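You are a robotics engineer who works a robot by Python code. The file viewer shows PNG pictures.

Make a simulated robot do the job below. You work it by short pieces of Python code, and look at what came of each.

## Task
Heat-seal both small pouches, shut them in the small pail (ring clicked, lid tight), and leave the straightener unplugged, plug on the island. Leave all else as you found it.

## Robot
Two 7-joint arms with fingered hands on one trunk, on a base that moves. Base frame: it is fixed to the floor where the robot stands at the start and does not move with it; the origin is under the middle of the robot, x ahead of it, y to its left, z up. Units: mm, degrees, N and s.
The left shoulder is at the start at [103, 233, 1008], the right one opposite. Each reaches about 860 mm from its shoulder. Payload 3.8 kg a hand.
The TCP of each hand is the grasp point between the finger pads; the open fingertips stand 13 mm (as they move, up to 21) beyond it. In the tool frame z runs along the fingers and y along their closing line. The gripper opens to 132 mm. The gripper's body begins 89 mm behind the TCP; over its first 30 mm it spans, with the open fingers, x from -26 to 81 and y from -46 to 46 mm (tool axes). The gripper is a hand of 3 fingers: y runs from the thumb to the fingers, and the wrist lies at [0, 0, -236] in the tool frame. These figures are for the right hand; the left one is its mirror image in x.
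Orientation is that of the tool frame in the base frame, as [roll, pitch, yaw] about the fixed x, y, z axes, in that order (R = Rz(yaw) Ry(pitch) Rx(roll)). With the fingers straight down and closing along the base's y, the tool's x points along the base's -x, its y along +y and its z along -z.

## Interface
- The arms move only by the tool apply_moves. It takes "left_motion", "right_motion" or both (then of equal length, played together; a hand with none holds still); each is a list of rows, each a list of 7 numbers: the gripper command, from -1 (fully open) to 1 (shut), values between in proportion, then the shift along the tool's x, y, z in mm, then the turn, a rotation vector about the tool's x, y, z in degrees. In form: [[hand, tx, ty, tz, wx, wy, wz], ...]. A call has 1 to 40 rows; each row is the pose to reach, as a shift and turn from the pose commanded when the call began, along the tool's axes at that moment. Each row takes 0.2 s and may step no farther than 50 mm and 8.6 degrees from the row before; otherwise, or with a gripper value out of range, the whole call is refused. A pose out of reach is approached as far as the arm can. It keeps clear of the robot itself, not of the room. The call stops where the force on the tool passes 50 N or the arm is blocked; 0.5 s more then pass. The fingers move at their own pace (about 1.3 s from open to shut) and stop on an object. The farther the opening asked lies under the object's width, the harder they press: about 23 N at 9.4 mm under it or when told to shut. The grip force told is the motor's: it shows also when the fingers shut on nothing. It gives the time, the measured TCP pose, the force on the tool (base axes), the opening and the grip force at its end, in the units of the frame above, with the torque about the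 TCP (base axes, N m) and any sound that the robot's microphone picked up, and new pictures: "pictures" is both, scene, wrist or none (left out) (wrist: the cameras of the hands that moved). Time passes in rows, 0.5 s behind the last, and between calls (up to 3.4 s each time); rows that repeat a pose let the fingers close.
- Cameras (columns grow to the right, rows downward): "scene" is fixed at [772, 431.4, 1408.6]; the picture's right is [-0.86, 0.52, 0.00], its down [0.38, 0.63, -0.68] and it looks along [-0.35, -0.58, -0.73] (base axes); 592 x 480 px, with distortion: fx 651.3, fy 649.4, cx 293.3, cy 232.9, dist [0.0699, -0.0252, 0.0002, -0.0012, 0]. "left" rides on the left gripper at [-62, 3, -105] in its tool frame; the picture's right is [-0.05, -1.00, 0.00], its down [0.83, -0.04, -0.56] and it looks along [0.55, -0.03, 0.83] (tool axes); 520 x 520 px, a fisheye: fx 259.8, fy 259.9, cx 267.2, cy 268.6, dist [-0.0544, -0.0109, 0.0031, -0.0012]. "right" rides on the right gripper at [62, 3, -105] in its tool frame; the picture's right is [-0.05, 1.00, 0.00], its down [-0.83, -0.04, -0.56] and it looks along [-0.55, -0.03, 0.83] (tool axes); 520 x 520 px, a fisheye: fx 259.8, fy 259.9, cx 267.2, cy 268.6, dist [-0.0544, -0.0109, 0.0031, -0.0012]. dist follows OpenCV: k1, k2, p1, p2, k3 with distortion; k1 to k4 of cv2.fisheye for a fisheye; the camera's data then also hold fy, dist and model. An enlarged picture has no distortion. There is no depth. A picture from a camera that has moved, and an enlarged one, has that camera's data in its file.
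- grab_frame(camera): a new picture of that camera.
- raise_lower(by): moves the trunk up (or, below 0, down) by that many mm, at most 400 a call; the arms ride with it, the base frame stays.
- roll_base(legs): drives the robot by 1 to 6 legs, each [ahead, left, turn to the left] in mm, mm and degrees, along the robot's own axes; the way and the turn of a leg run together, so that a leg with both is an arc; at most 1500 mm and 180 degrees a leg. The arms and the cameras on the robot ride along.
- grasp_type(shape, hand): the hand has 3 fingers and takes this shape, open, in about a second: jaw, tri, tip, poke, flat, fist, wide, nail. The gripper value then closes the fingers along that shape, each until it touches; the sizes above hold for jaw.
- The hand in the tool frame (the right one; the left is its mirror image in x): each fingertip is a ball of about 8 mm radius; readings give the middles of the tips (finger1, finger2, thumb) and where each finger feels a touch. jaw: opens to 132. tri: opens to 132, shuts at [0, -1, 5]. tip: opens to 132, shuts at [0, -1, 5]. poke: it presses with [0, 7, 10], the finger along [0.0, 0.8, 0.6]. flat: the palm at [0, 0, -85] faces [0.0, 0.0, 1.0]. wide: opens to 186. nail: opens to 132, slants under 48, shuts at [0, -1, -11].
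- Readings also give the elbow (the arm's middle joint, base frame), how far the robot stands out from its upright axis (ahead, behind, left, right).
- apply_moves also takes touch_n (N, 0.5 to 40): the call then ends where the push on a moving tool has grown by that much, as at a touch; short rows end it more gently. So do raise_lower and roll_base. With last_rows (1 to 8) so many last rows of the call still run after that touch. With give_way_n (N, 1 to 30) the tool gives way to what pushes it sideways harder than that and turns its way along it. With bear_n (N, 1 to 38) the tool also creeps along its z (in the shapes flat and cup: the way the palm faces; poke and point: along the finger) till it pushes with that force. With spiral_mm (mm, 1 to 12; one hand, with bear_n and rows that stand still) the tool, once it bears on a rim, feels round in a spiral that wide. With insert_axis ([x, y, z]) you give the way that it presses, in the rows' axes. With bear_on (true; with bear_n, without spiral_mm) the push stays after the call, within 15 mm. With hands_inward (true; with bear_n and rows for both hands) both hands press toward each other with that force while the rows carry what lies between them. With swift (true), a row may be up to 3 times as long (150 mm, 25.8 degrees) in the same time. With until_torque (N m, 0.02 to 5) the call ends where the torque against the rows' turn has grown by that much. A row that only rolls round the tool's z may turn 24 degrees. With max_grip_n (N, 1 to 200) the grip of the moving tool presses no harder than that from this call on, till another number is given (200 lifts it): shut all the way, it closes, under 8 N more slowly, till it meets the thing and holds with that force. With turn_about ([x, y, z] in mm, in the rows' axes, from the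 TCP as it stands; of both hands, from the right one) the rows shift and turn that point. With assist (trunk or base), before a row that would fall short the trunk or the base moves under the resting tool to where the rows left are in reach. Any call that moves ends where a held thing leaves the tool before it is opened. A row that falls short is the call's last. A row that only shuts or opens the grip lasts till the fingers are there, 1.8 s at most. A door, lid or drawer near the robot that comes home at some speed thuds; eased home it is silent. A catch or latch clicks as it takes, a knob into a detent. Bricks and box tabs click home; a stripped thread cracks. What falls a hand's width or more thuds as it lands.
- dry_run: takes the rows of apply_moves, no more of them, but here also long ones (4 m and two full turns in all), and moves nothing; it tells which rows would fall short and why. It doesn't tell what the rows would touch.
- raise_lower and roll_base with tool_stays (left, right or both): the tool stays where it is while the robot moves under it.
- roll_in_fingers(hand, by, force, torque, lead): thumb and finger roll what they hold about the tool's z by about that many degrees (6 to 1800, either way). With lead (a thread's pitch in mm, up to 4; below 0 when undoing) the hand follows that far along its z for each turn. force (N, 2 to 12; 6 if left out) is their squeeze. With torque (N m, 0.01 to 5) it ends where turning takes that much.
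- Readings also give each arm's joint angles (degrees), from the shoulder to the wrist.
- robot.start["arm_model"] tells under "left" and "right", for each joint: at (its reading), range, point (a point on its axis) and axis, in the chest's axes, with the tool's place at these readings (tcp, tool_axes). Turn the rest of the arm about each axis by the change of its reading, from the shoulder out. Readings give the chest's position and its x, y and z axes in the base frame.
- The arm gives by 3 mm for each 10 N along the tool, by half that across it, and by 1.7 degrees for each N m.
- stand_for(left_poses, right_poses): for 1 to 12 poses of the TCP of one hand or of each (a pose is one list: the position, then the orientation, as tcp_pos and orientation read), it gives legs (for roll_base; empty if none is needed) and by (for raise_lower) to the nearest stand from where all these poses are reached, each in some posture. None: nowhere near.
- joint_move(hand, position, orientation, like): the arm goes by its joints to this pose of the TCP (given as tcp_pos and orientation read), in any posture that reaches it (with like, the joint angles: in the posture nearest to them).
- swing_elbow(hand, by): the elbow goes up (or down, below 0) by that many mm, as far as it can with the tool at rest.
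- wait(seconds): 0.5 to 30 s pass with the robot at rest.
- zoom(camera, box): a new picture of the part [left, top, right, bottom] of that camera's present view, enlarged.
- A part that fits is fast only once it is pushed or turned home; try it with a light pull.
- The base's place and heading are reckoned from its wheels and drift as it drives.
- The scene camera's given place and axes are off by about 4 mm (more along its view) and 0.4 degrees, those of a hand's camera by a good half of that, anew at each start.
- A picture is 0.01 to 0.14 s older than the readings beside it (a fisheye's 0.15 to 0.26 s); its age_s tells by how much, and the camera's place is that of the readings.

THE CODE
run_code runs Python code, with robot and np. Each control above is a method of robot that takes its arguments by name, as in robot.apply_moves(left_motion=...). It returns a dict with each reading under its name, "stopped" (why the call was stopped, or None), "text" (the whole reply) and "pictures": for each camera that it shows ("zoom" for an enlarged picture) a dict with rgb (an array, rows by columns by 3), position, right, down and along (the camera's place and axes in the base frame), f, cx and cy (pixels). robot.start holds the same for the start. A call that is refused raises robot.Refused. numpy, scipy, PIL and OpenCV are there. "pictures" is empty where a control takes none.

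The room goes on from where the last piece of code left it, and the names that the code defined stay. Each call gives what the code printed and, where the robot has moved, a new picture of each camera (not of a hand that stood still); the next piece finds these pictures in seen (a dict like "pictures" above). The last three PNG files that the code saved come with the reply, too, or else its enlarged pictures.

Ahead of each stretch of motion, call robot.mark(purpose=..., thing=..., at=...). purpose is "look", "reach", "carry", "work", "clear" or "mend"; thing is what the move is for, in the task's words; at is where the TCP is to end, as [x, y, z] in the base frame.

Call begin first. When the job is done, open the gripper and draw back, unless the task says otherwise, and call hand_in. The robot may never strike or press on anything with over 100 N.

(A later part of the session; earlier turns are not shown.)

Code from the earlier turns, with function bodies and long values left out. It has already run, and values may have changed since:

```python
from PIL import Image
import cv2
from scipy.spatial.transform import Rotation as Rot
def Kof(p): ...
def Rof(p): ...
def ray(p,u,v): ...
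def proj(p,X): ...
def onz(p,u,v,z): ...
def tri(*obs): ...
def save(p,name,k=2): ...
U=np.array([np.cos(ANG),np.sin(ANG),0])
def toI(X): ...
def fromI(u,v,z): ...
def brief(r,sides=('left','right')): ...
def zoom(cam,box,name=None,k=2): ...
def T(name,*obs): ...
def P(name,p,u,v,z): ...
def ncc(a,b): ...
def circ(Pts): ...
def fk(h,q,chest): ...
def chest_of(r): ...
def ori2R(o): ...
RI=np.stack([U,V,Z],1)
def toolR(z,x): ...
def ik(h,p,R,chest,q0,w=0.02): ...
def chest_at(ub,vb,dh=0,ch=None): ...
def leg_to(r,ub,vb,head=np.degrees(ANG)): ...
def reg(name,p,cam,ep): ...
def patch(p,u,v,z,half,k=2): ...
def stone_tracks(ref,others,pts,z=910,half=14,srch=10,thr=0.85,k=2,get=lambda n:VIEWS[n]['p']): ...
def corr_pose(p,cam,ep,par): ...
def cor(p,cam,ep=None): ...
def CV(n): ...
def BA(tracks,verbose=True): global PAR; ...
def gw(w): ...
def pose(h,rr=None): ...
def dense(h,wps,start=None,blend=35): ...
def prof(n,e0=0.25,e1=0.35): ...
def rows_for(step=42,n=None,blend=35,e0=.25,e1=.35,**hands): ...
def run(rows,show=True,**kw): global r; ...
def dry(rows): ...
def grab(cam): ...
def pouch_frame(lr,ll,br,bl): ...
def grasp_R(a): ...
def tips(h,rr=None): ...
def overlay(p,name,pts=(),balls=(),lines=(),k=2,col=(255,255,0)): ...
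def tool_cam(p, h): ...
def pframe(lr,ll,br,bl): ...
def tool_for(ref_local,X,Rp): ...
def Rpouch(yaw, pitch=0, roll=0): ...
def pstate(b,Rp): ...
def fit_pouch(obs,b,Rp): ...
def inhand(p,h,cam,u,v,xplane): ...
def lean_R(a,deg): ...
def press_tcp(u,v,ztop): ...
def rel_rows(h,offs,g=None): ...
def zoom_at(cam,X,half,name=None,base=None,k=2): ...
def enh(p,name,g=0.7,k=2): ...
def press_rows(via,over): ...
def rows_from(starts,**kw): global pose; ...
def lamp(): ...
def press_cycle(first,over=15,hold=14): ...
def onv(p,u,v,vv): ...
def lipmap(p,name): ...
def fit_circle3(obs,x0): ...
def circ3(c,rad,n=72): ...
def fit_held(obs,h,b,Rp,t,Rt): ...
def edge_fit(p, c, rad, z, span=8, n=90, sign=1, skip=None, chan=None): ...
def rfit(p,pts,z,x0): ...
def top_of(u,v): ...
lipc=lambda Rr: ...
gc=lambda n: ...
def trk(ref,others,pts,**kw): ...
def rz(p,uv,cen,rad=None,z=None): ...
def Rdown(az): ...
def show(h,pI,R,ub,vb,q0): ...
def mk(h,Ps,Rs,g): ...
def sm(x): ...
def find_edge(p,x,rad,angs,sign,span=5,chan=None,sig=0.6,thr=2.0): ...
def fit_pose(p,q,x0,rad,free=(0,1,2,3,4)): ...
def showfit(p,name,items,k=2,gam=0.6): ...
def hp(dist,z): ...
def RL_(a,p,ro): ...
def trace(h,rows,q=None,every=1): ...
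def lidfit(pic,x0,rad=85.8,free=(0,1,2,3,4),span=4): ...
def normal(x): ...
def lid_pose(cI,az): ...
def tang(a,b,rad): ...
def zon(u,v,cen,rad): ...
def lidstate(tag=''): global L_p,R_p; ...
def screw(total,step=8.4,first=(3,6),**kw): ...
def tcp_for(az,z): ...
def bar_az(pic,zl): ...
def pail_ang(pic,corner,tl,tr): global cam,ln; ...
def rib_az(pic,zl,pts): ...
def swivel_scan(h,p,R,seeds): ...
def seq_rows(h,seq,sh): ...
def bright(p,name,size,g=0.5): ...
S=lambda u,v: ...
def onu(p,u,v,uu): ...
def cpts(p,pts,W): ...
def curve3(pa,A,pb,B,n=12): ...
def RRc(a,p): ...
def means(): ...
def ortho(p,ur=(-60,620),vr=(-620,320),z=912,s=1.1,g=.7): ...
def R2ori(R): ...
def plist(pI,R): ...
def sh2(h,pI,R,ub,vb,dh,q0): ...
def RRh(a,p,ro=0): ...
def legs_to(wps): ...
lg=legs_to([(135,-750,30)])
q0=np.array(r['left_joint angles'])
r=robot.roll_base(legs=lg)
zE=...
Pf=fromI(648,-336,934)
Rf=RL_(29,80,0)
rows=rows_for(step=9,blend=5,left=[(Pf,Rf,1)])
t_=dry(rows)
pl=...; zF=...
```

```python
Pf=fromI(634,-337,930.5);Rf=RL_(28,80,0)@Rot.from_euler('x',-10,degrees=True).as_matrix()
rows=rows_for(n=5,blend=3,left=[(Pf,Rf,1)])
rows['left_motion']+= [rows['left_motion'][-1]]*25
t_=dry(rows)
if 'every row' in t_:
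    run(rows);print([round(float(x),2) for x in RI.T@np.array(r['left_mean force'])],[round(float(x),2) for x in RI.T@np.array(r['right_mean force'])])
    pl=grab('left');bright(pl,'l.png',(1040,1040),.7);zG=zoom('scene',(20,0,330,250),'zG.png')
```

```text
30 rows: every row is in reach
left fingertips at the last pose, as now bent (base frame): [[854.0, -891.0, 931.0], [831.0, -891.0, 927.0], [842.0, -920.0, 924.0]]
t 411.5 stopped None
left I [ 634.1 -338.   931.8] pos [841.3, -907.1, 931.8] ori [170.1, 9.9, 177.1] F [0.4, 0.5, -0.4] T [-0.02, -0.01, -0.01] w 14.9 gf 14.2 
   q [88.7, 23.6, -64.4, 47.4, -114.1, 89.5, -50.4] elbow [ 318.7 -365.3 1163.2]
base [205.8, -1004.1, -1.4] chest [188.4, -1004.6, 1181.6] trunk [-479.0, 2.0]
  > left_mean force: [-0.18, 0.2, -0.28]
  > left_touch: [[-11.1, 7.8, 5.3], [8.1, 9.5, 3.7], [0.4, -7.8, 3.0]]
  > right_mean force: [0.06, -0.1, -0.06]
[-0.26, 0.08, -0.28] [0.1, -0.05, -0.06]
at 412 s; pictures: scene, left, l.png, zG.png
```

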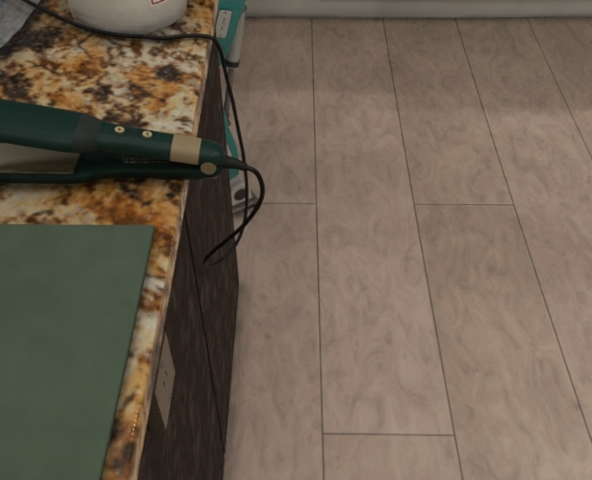

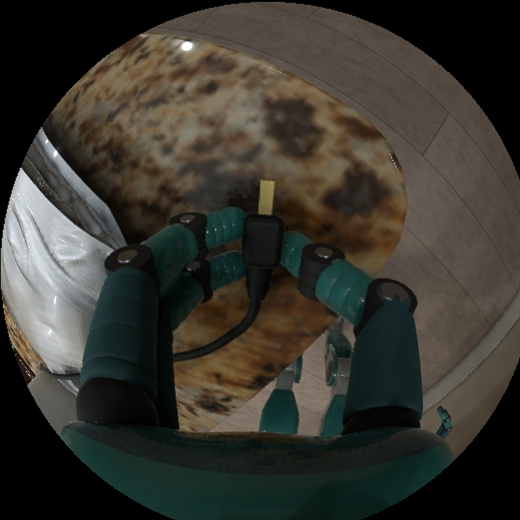

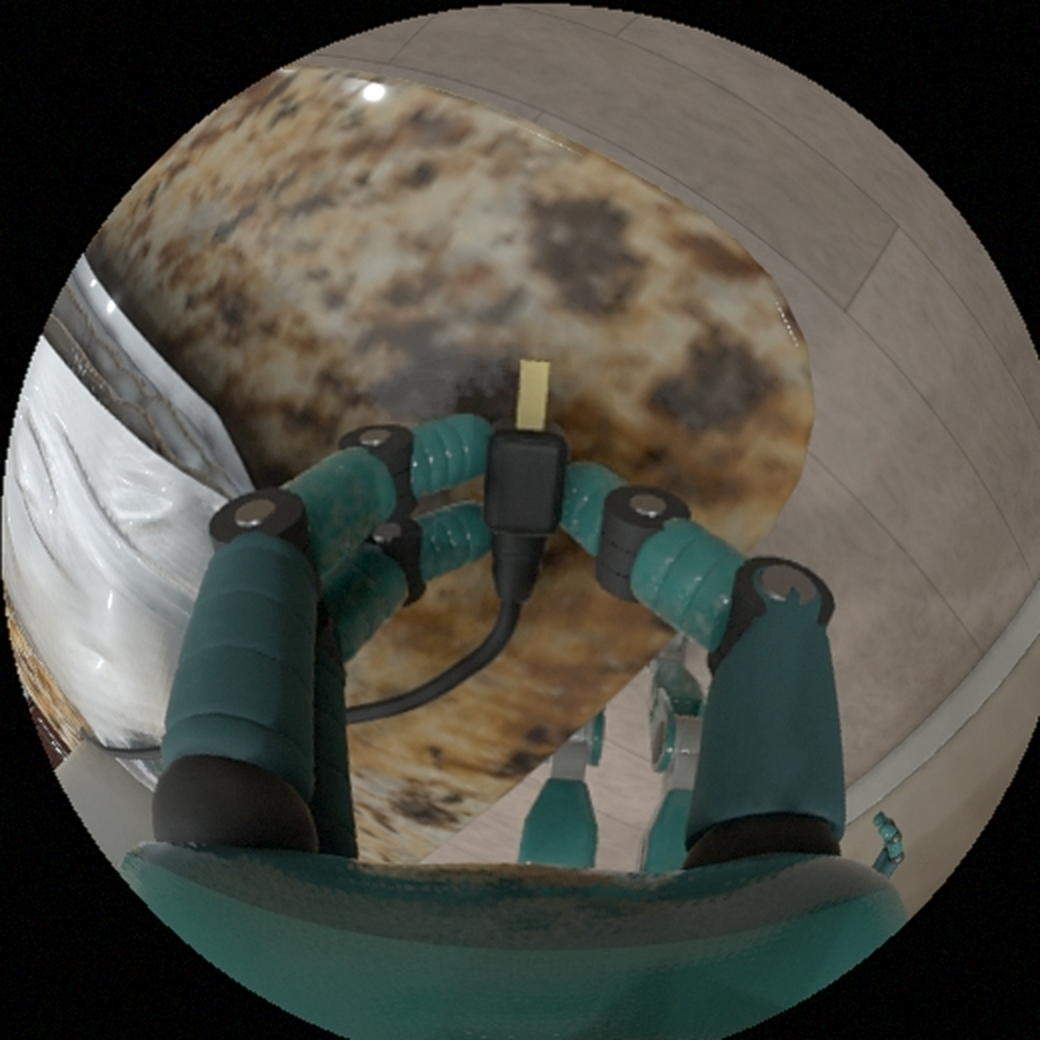

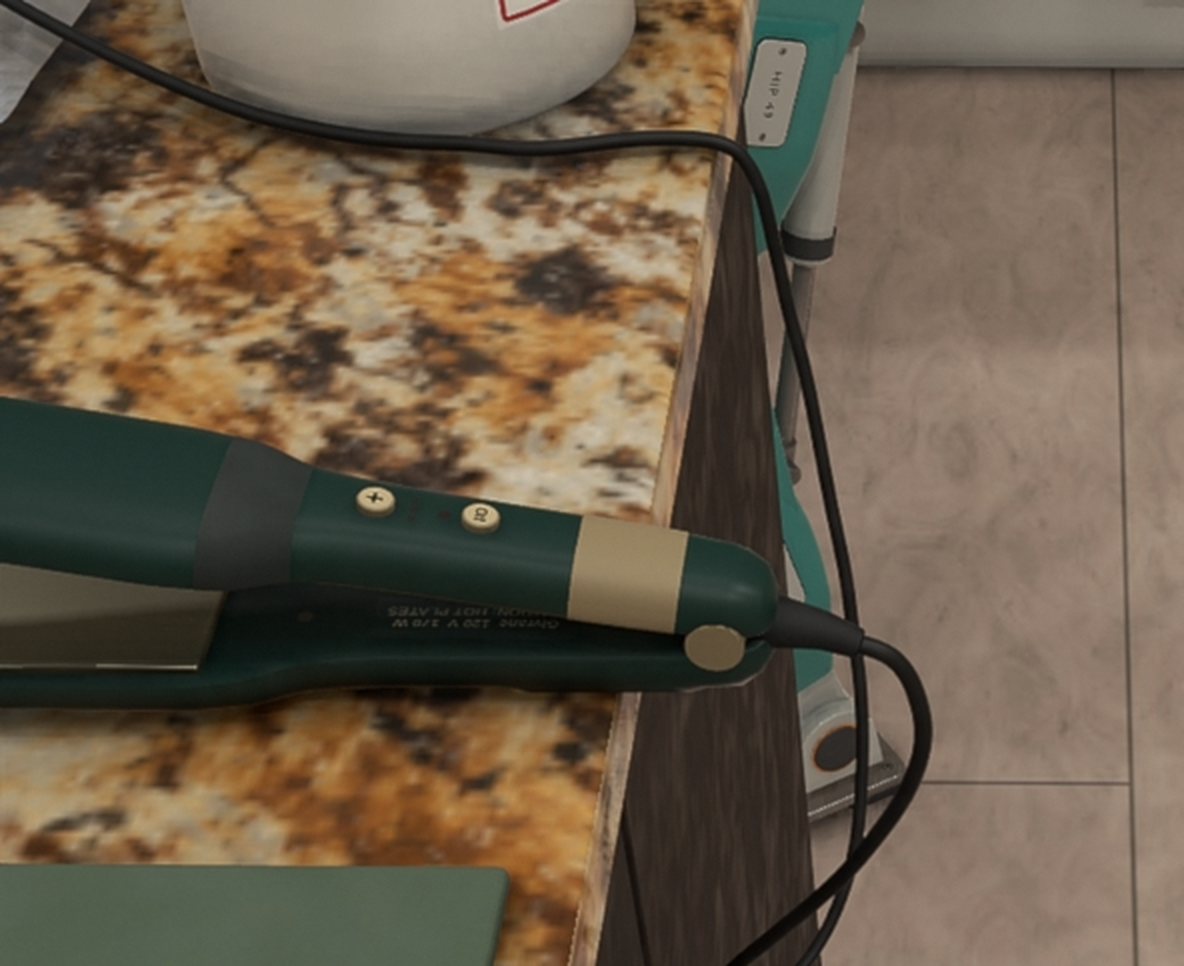

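```python
Pf=fromI(606,-333,930.5);Rf=RL_(26,80,0)@Rot.from_euler('x',-12,degrees=True).as_matrix()
rows=rows_for(n=7,blend=3,left=[(Pf,Rf,1)])
rows['left_motion']+= [rows['left_motion'][-1]]*22
t_=dry(rows)
if 'every row' in t_:
    robot.mark(purpose='carry',thing='plug',at=[float(x) for x in Pf])
    run(rows);print([round(float(x),2) for x in RI.T@np.array(r['left_mean force'])],[round(float(x),2) for x in RI.T@np.array(r['right_mean force'])])
    pl=grab('left');bright(pl,'l.png',(1040,1040),.7);zH=zoom('scene',(20,0,330,250),'zH.png')
```

```text
29 rows: every row is in reach
left fingertips at the last pose, as now bent (base frame): [[834.0, -872.0, 930.0], [810.0, -871.0, 927.0], [820.0, -900.0, 923.0]]
t 417.4 stopped None
left I [ 605.9 -332.4  928.8] pos [820.1, -887.6, 928.8] ori [167.7, 10.1, 174.2] F [-0.5, 0.3, -0.4] T [-0.01, 0.02, 0.04] w 14.8 gf 14.1 
   q [86.1, 29.9, -65.4, 60.9, -114.8, 92.0, -46.6] elbow [ 298.8 -335.8 1155.9]
base [205.8, -1004.1, -1.4] chest [188.4, -1004.7, 1181.6] trunk [-479.0, 2.0]
  > left_mean force: [0.0, 0.01, -0.33]
  > left_touch: [[-10.6, 8.0, 5.1], [9.1, 9.2, 4.2], [0.3, -6.8, 3.0]]
  > right_mean force: [-0.02, 0.12, 0.02]
[-0.01, 0.01, -0.33] [-0.08, 0.09, 0.02]
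at 418 s; pictures: scene, left, l.png, zH.png
```

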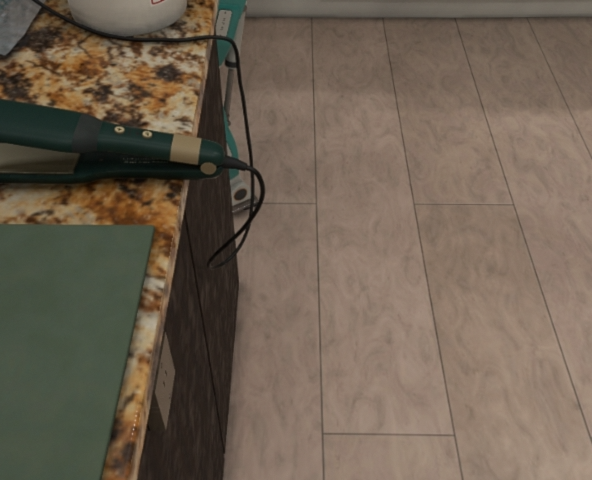

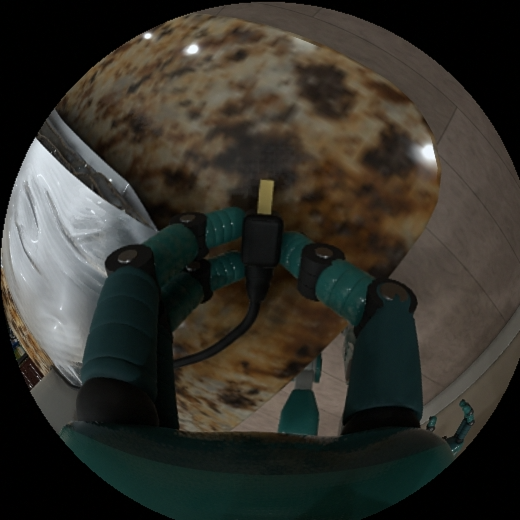

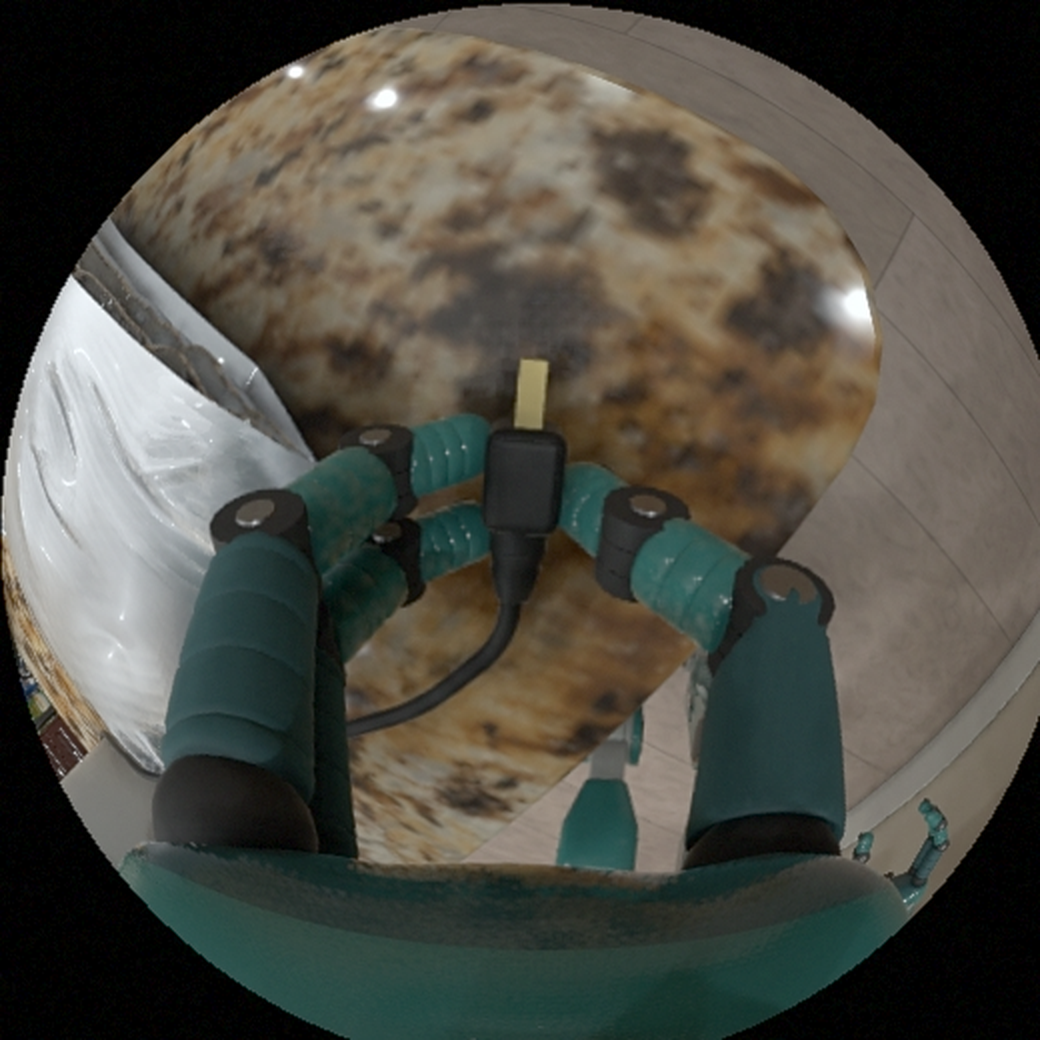

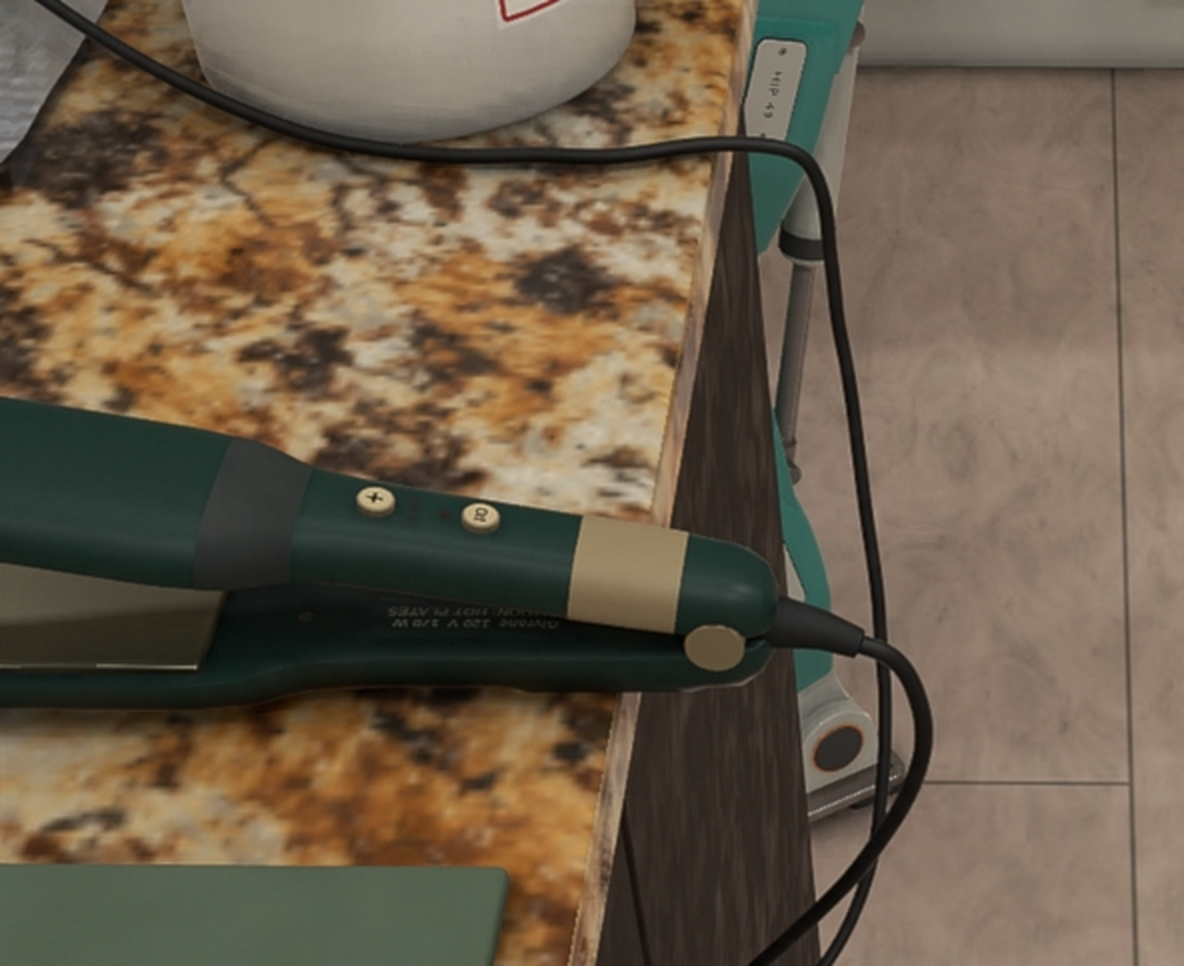

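```python
ps=grab('scene');s0=robot.start['pictures']['scene']
def crop(p,b,k): return Image.fromarray(np.clip((p['rgb']/255.)**.7*255,0,255).astype('uint8')).crop(b).resize(((b[2]-b[0])*k,(b[3]-b[1])*k),Image.LANCZOS)
im=Image.new('RGB',(1200,600));im.paste(crop(s0,(0,0,100,100),6),(0,0));im.paste(crop(ps,(0,0,100,100),6),(600,0));im.save('cmp.png')
z1=zoom('scene',(0,0,100,82));bright(z1,'z1.png',(1184,966),.7)
ortho(cor(pl,'l'),ur=(400,760),vr=(-440,-60),z=911.5,s=2.4).save('o1.png')
```

```text
at 418 s; pictures: cmp.png, z1.png, o1.png
```

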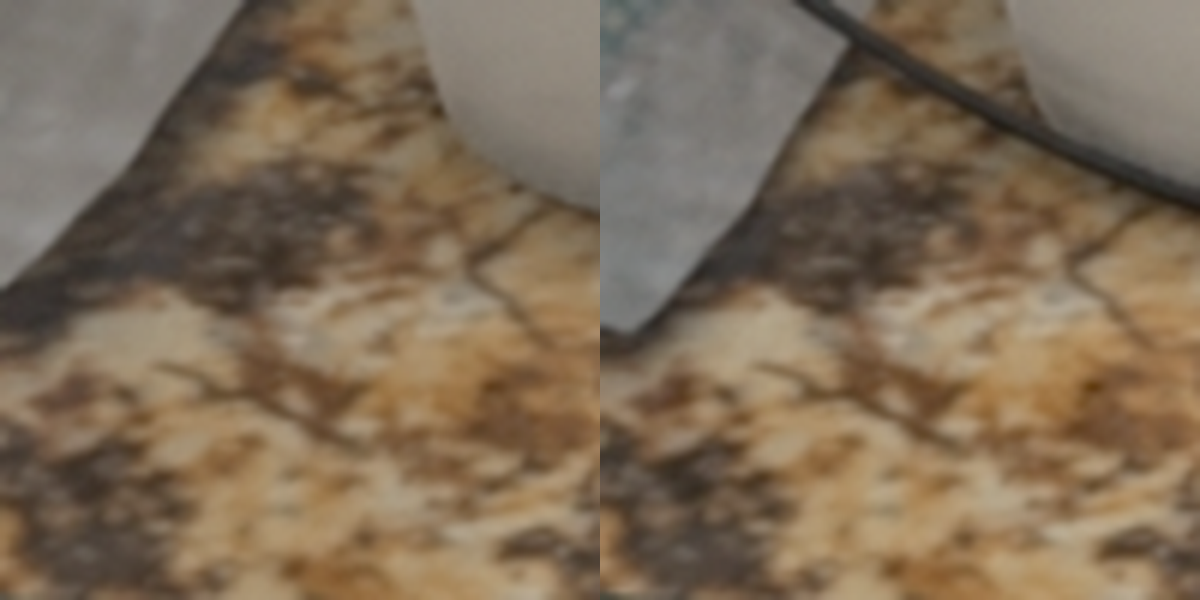

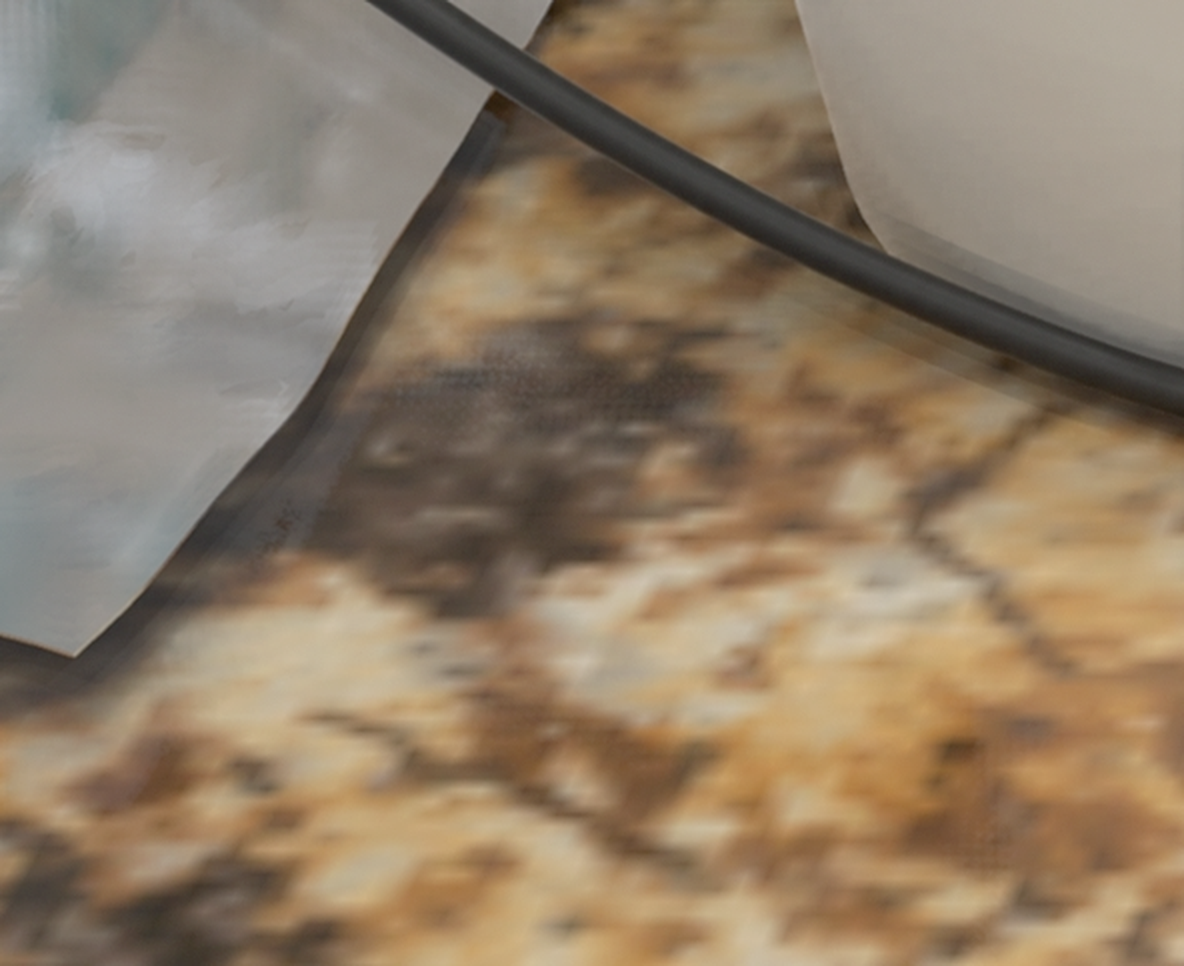

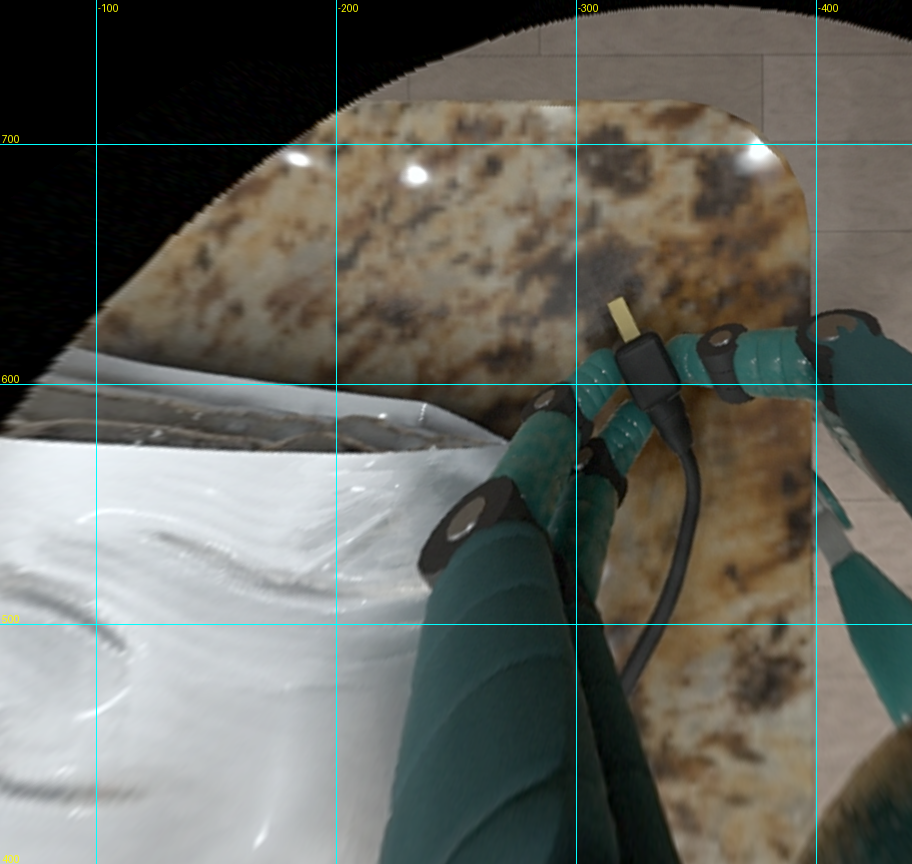

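```python
ps2=dict(ps);ps2['position']=np.array(ps['position'])-4.9*U
print('old corner projects to',proj(ps2,fromI(274,-19,930)))
for z in (912,920,930): print(z,toI(onz(z1,76/2,657/2,z)),toI(onz(z1,300/2,405/2,z)),toI(onz(s0,128/6,172/6,z)),toI(onz(z1,550/2,2/2,z)),toI(onz(s0,243/6,0,z)))
print(toI(pl['position']))
z2=zoom('left',(10,120,250,400));bright(z2,'z2.png',(1040,1040),.7)
im=Image.new('RGB',(1200,900))
for i,p in enumerate((zE,zF,zG,zH)): im.paste(crop(p,(0,0,100,150),3),(300*i,0))
im.crop((0,0,1200,450)).save('cmp.png')
```

```text
old corner projects to [[-2.7 45.7]]
912 [276.  -24.3 912. ] [265.5 -80.6 912. ] [274.1 -94.9 912. ] [ 260.9 -181.1  912. ] [ 268.6 -179.   912. ]
920 [269.6 -11.5 920. ] [259.3 -66.9 920. ] [267.7 -81.  920. ] [ 254.7 -165.8  920. ] [ 262.3 -163.7  920. ]
930 [261.6   4.5 930. ] [251.5 -49.7 930. ] [259.8 -63.6 930. ] [ 247.  -146.6  930. ] [ 254.5 -144.6  930. ]
[ 653.8 -330.8 1040.6]
at 418 s; pictures: z2.png, cmp.png
```

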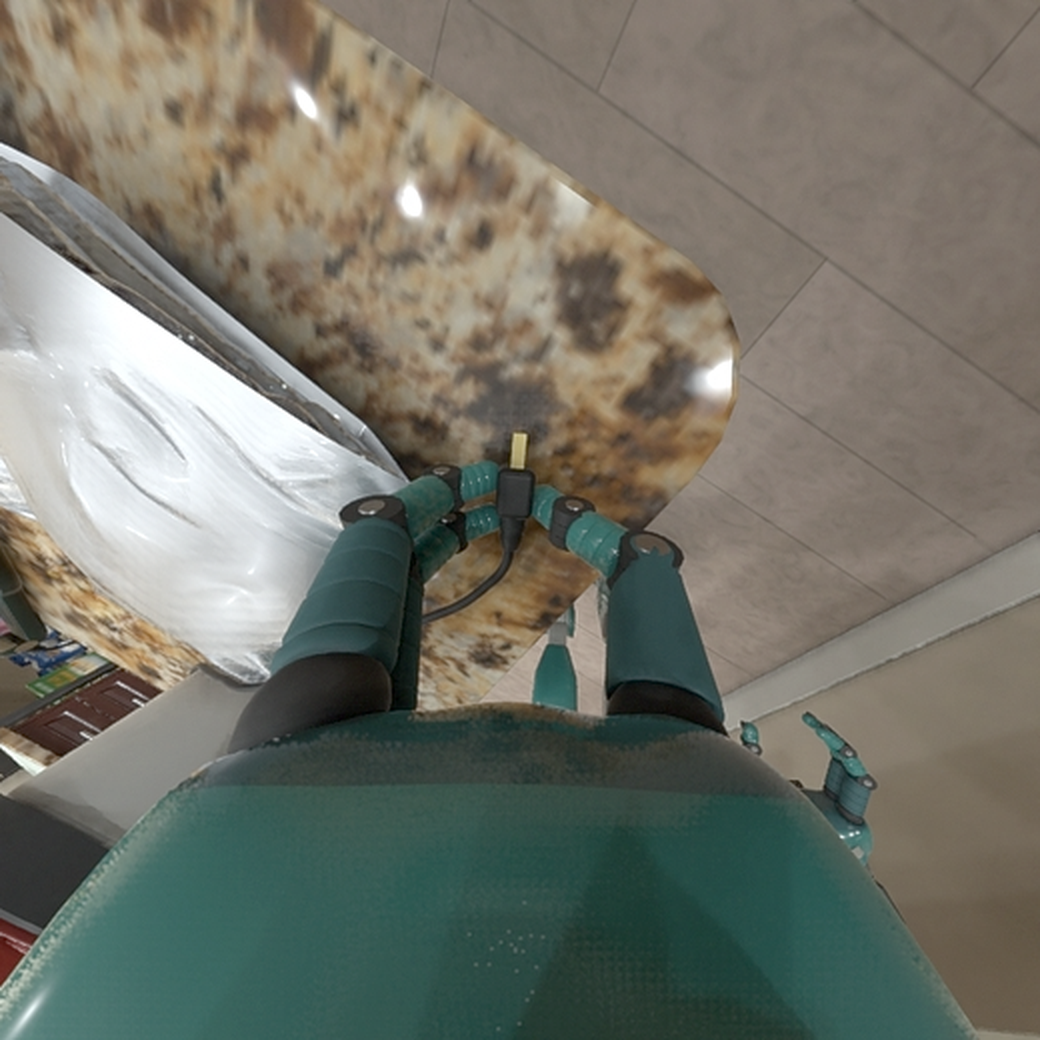

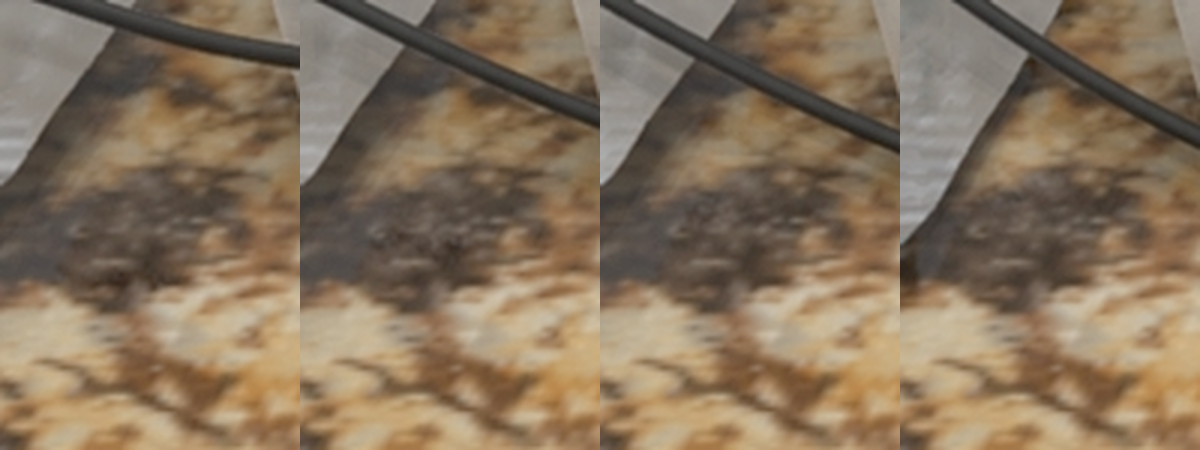

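```python
tl,Rl_=pose('left')
Pe=fromI(540,-440,1085);Re=RL_(48,66,0)
mv=rows_for(step=30,blend=14,e0=.35,left=[(tl+Rl_@np.array([0,-3,-32]),Rl_,gw(32)),(tl+Rl_@np.array([0,-16,-75]),Rl_,gw(44)),(Pe,Re,gw(90))])
for x in mv['left_motion']: x[0]=min(x[0],gw(31));x[2]=min(x[2],-2.5);x[3]=min(x[3],-1.)
rows={'left_motion':[[gw(21),0,-.5,0,0,0,0],[gw(27),0,-1.5,-.5,0,0,0]]+[[gw(31),0,-2.5,-1,0,0,0]]*4+mv['left_motion']}
t_=dry(rows);print(np.round(rows['left_motion'],1)[5:])
if 'every row' in t_:
    robot.mark(purpose='clear',thing='plug',at=[float(x) for x in Pe])
    run(rows)
    pl=grab('left');bright(pl,'l.png',(1040,1040),.7);zI=zoom('scene',(20,0,330,250),'zI.png')
```

```text
16 rows: every row is in reach
left fingertips at the last pose, as now bent (base frame): [[716.0, -926.0, 1086.0], [695.0, -934.0, 1076.0], [713.0, -958.0, 1083.0]]
[[   0.5    0.    -2.5   -1.     0.     0.     0. ]
 [   0.5    0.    -2.5  -11.4    0.     0.    -0. ]
 [   0.5    0.    -3.1  -28.5    0.     0.    -0. ]
 [   0.4   -0.    -8.6  -50.6    0.     0.    -0. ]
 [   0.3    3.2  -15.9  -77.2    0.2   -0.5   -1. ]
 [   0.2   18.   -19.4 -100.3    1.3   -2.7   -5.4]
 [   0.    34.2  -22.5 -123.1    2.4   -5.   -10.2]
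 [  -0.1   50.4  -25.5 -145.9    3.6   -7.4  -15. ]
 [  -0.2   62.9  -27.9 -163.5    4.5   -9.3  -18.8]
 [  -0.3   71.7  -29.5 -175.9    5.1  -10.6  -21.4]
 [  -0.4   76.8  -30.5 -183.     5.5  -11.3  -22.9]]
t 421.8 stopped None
left I [ 538.9 -439.8 1086. ] pos [707.1, -944.6, 1086.0] ori [-179.9, 24.2, -163.1] F [0.1, -0.3, -0.4] T [-0.01, -0.02, -0.02] w 88.3 gf 0.0 
   q [99.9, 42.8, -65.3, 100.6, -103.5, 100.7, 4.5] elbow [ 265.8 -304.9 1255.5]
base [205.8, -1004.1, -1.4] chest [188.5, -1004.6, 1181.6] trunk [-479.0, 2.0]
at 422 s; pictures: scene, left, l.png, zI.png
```

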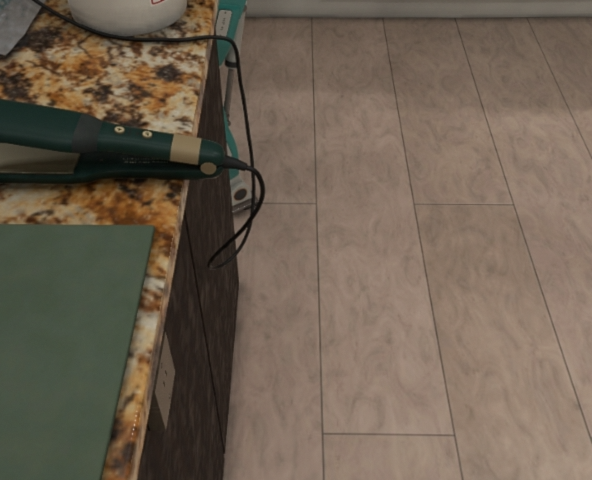

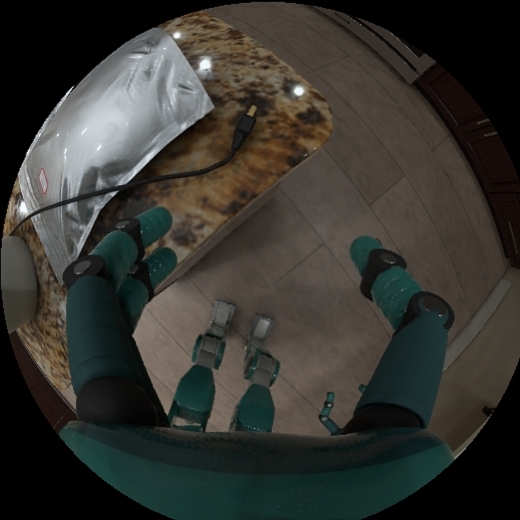

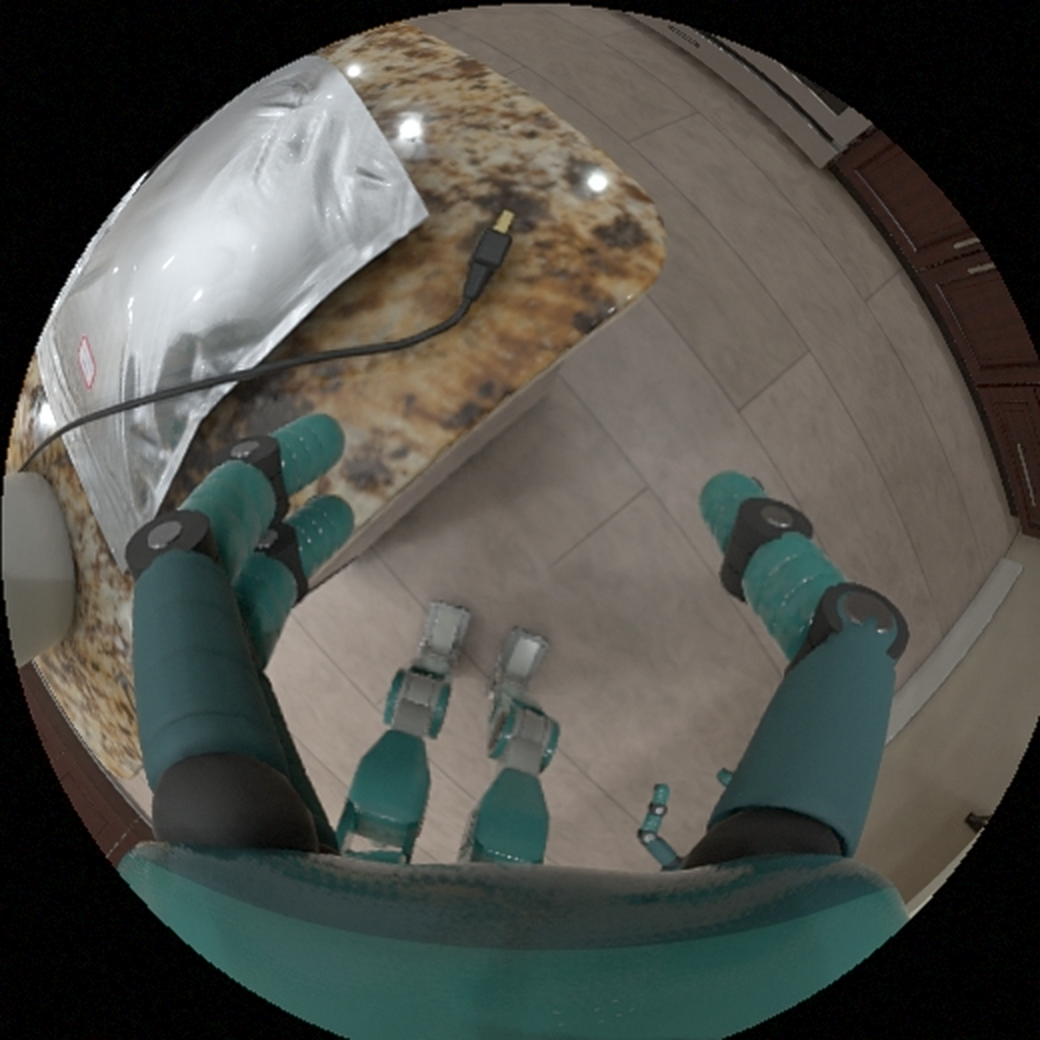

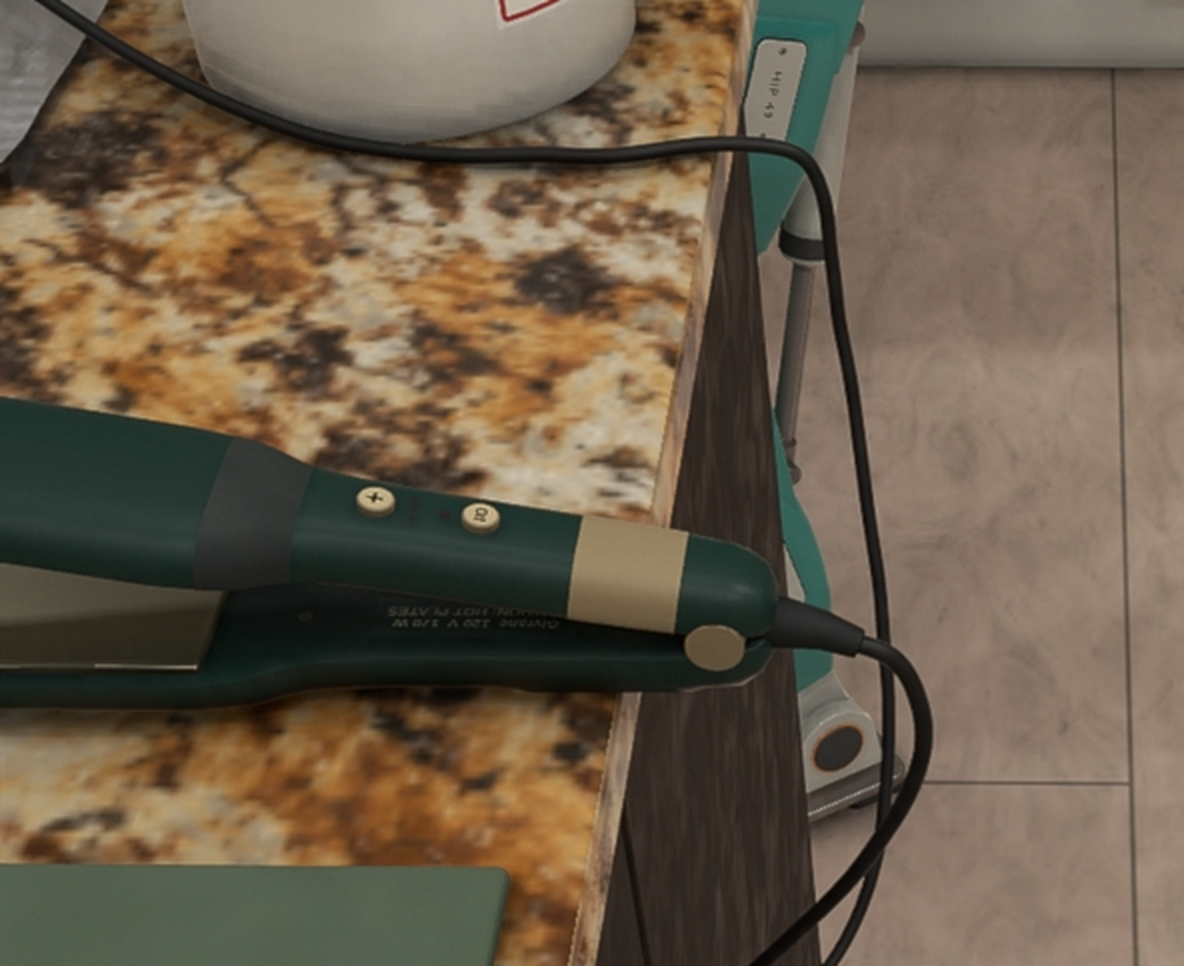

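```python
a=zoom('left',(190,70,310,190))
r=robot.wait(seconds=10)
b=zoom('left',(190,70,310,190));zJ=zoom('scene',(20,0,330,250))
im=Image.new('RGB',(1040,520));im.paste(Image.fromarray(a['rgb']),(0,0));im.paste(Image.fromarray(b['rgb']),(520,0));im.point(lambda x:int(255*(x/255)**.7)).save('cmp.png')
def shift(A,B,bx):
    g=lambda p:cv2.cvtColor(p['rgb'],cv2.COLOR_RGB2GRAY).astype('float32')
    A,B=g(A),g(B);x0,y0,x1,y1=bx;m=cv2.matchTemplate(B[y0-12:y1+12,x0-12:x1+12],A[y0:y1,x0:x1],cv2.TM_CCOEFF_NORMED);_,v,_,l=cv2.minMaxLoc(m);return np.array(l)-12,round(v,3)
print('cord kink shift px',shift(zI,zJ,(385,60,430,120)))
pl=grab('left');ortho(cor(pl,'l'),ur=(100,760),vr=(-440,60),z=911.5,s=1.6).save('o1.png')
print([l for l in r['text'].splitlines() if any(k in l.lower() for k in ('sound','heard'))])
print('plug',toI(onz(cor(pl,'l'),492/2,248/2,933)))
```

```text
cord kink shift px (array([0, 0]), 0.999)
[]
plug [ 608.8 -330.6  933. ]
at 432 s; pictures: scene, cmp.png, o1.png
```

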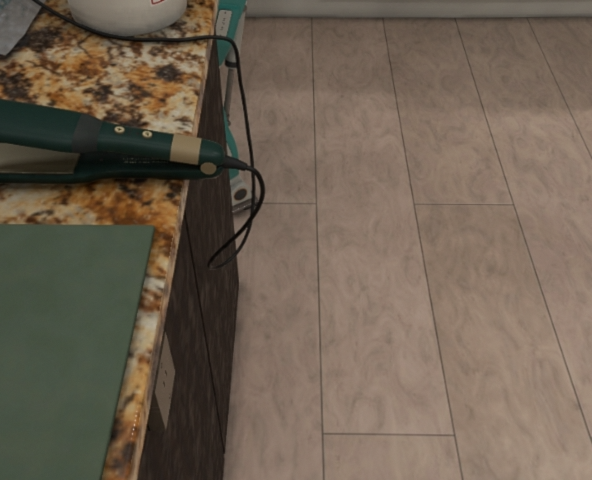

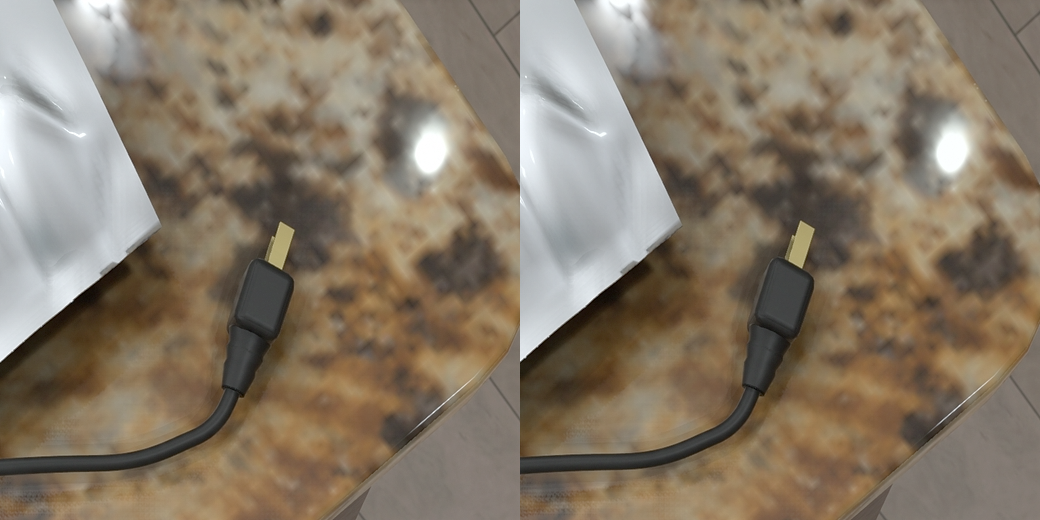

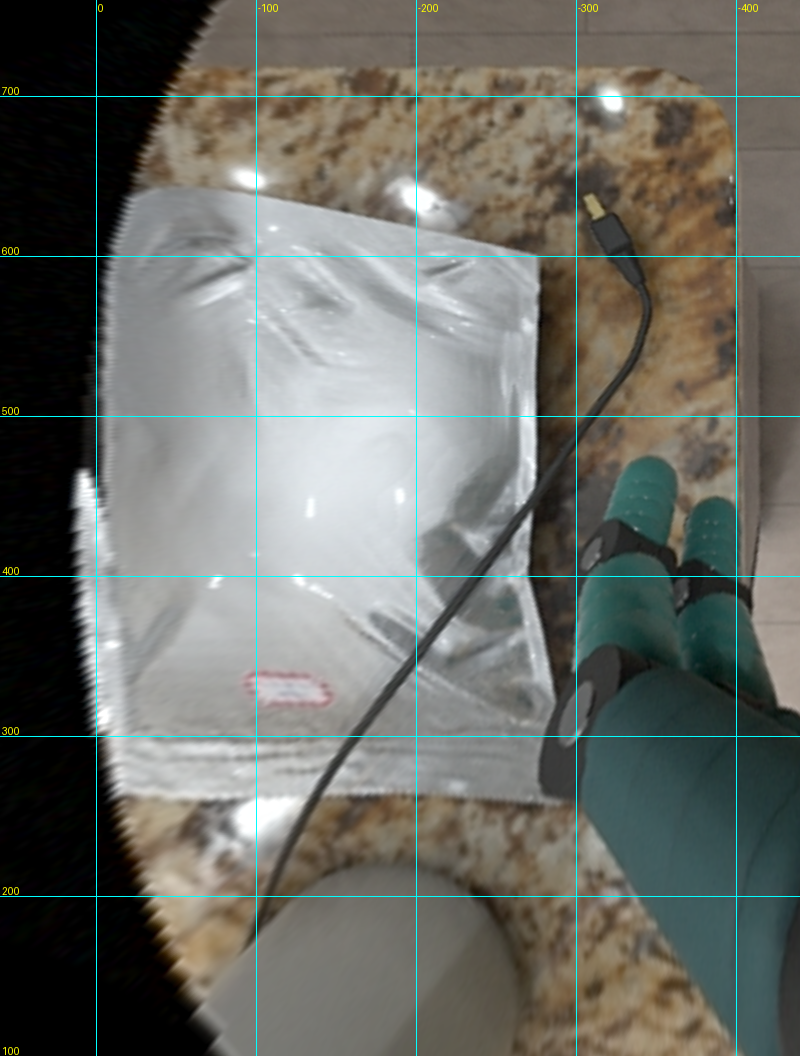

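Request:
hand_in()

```text
Handed in.
```

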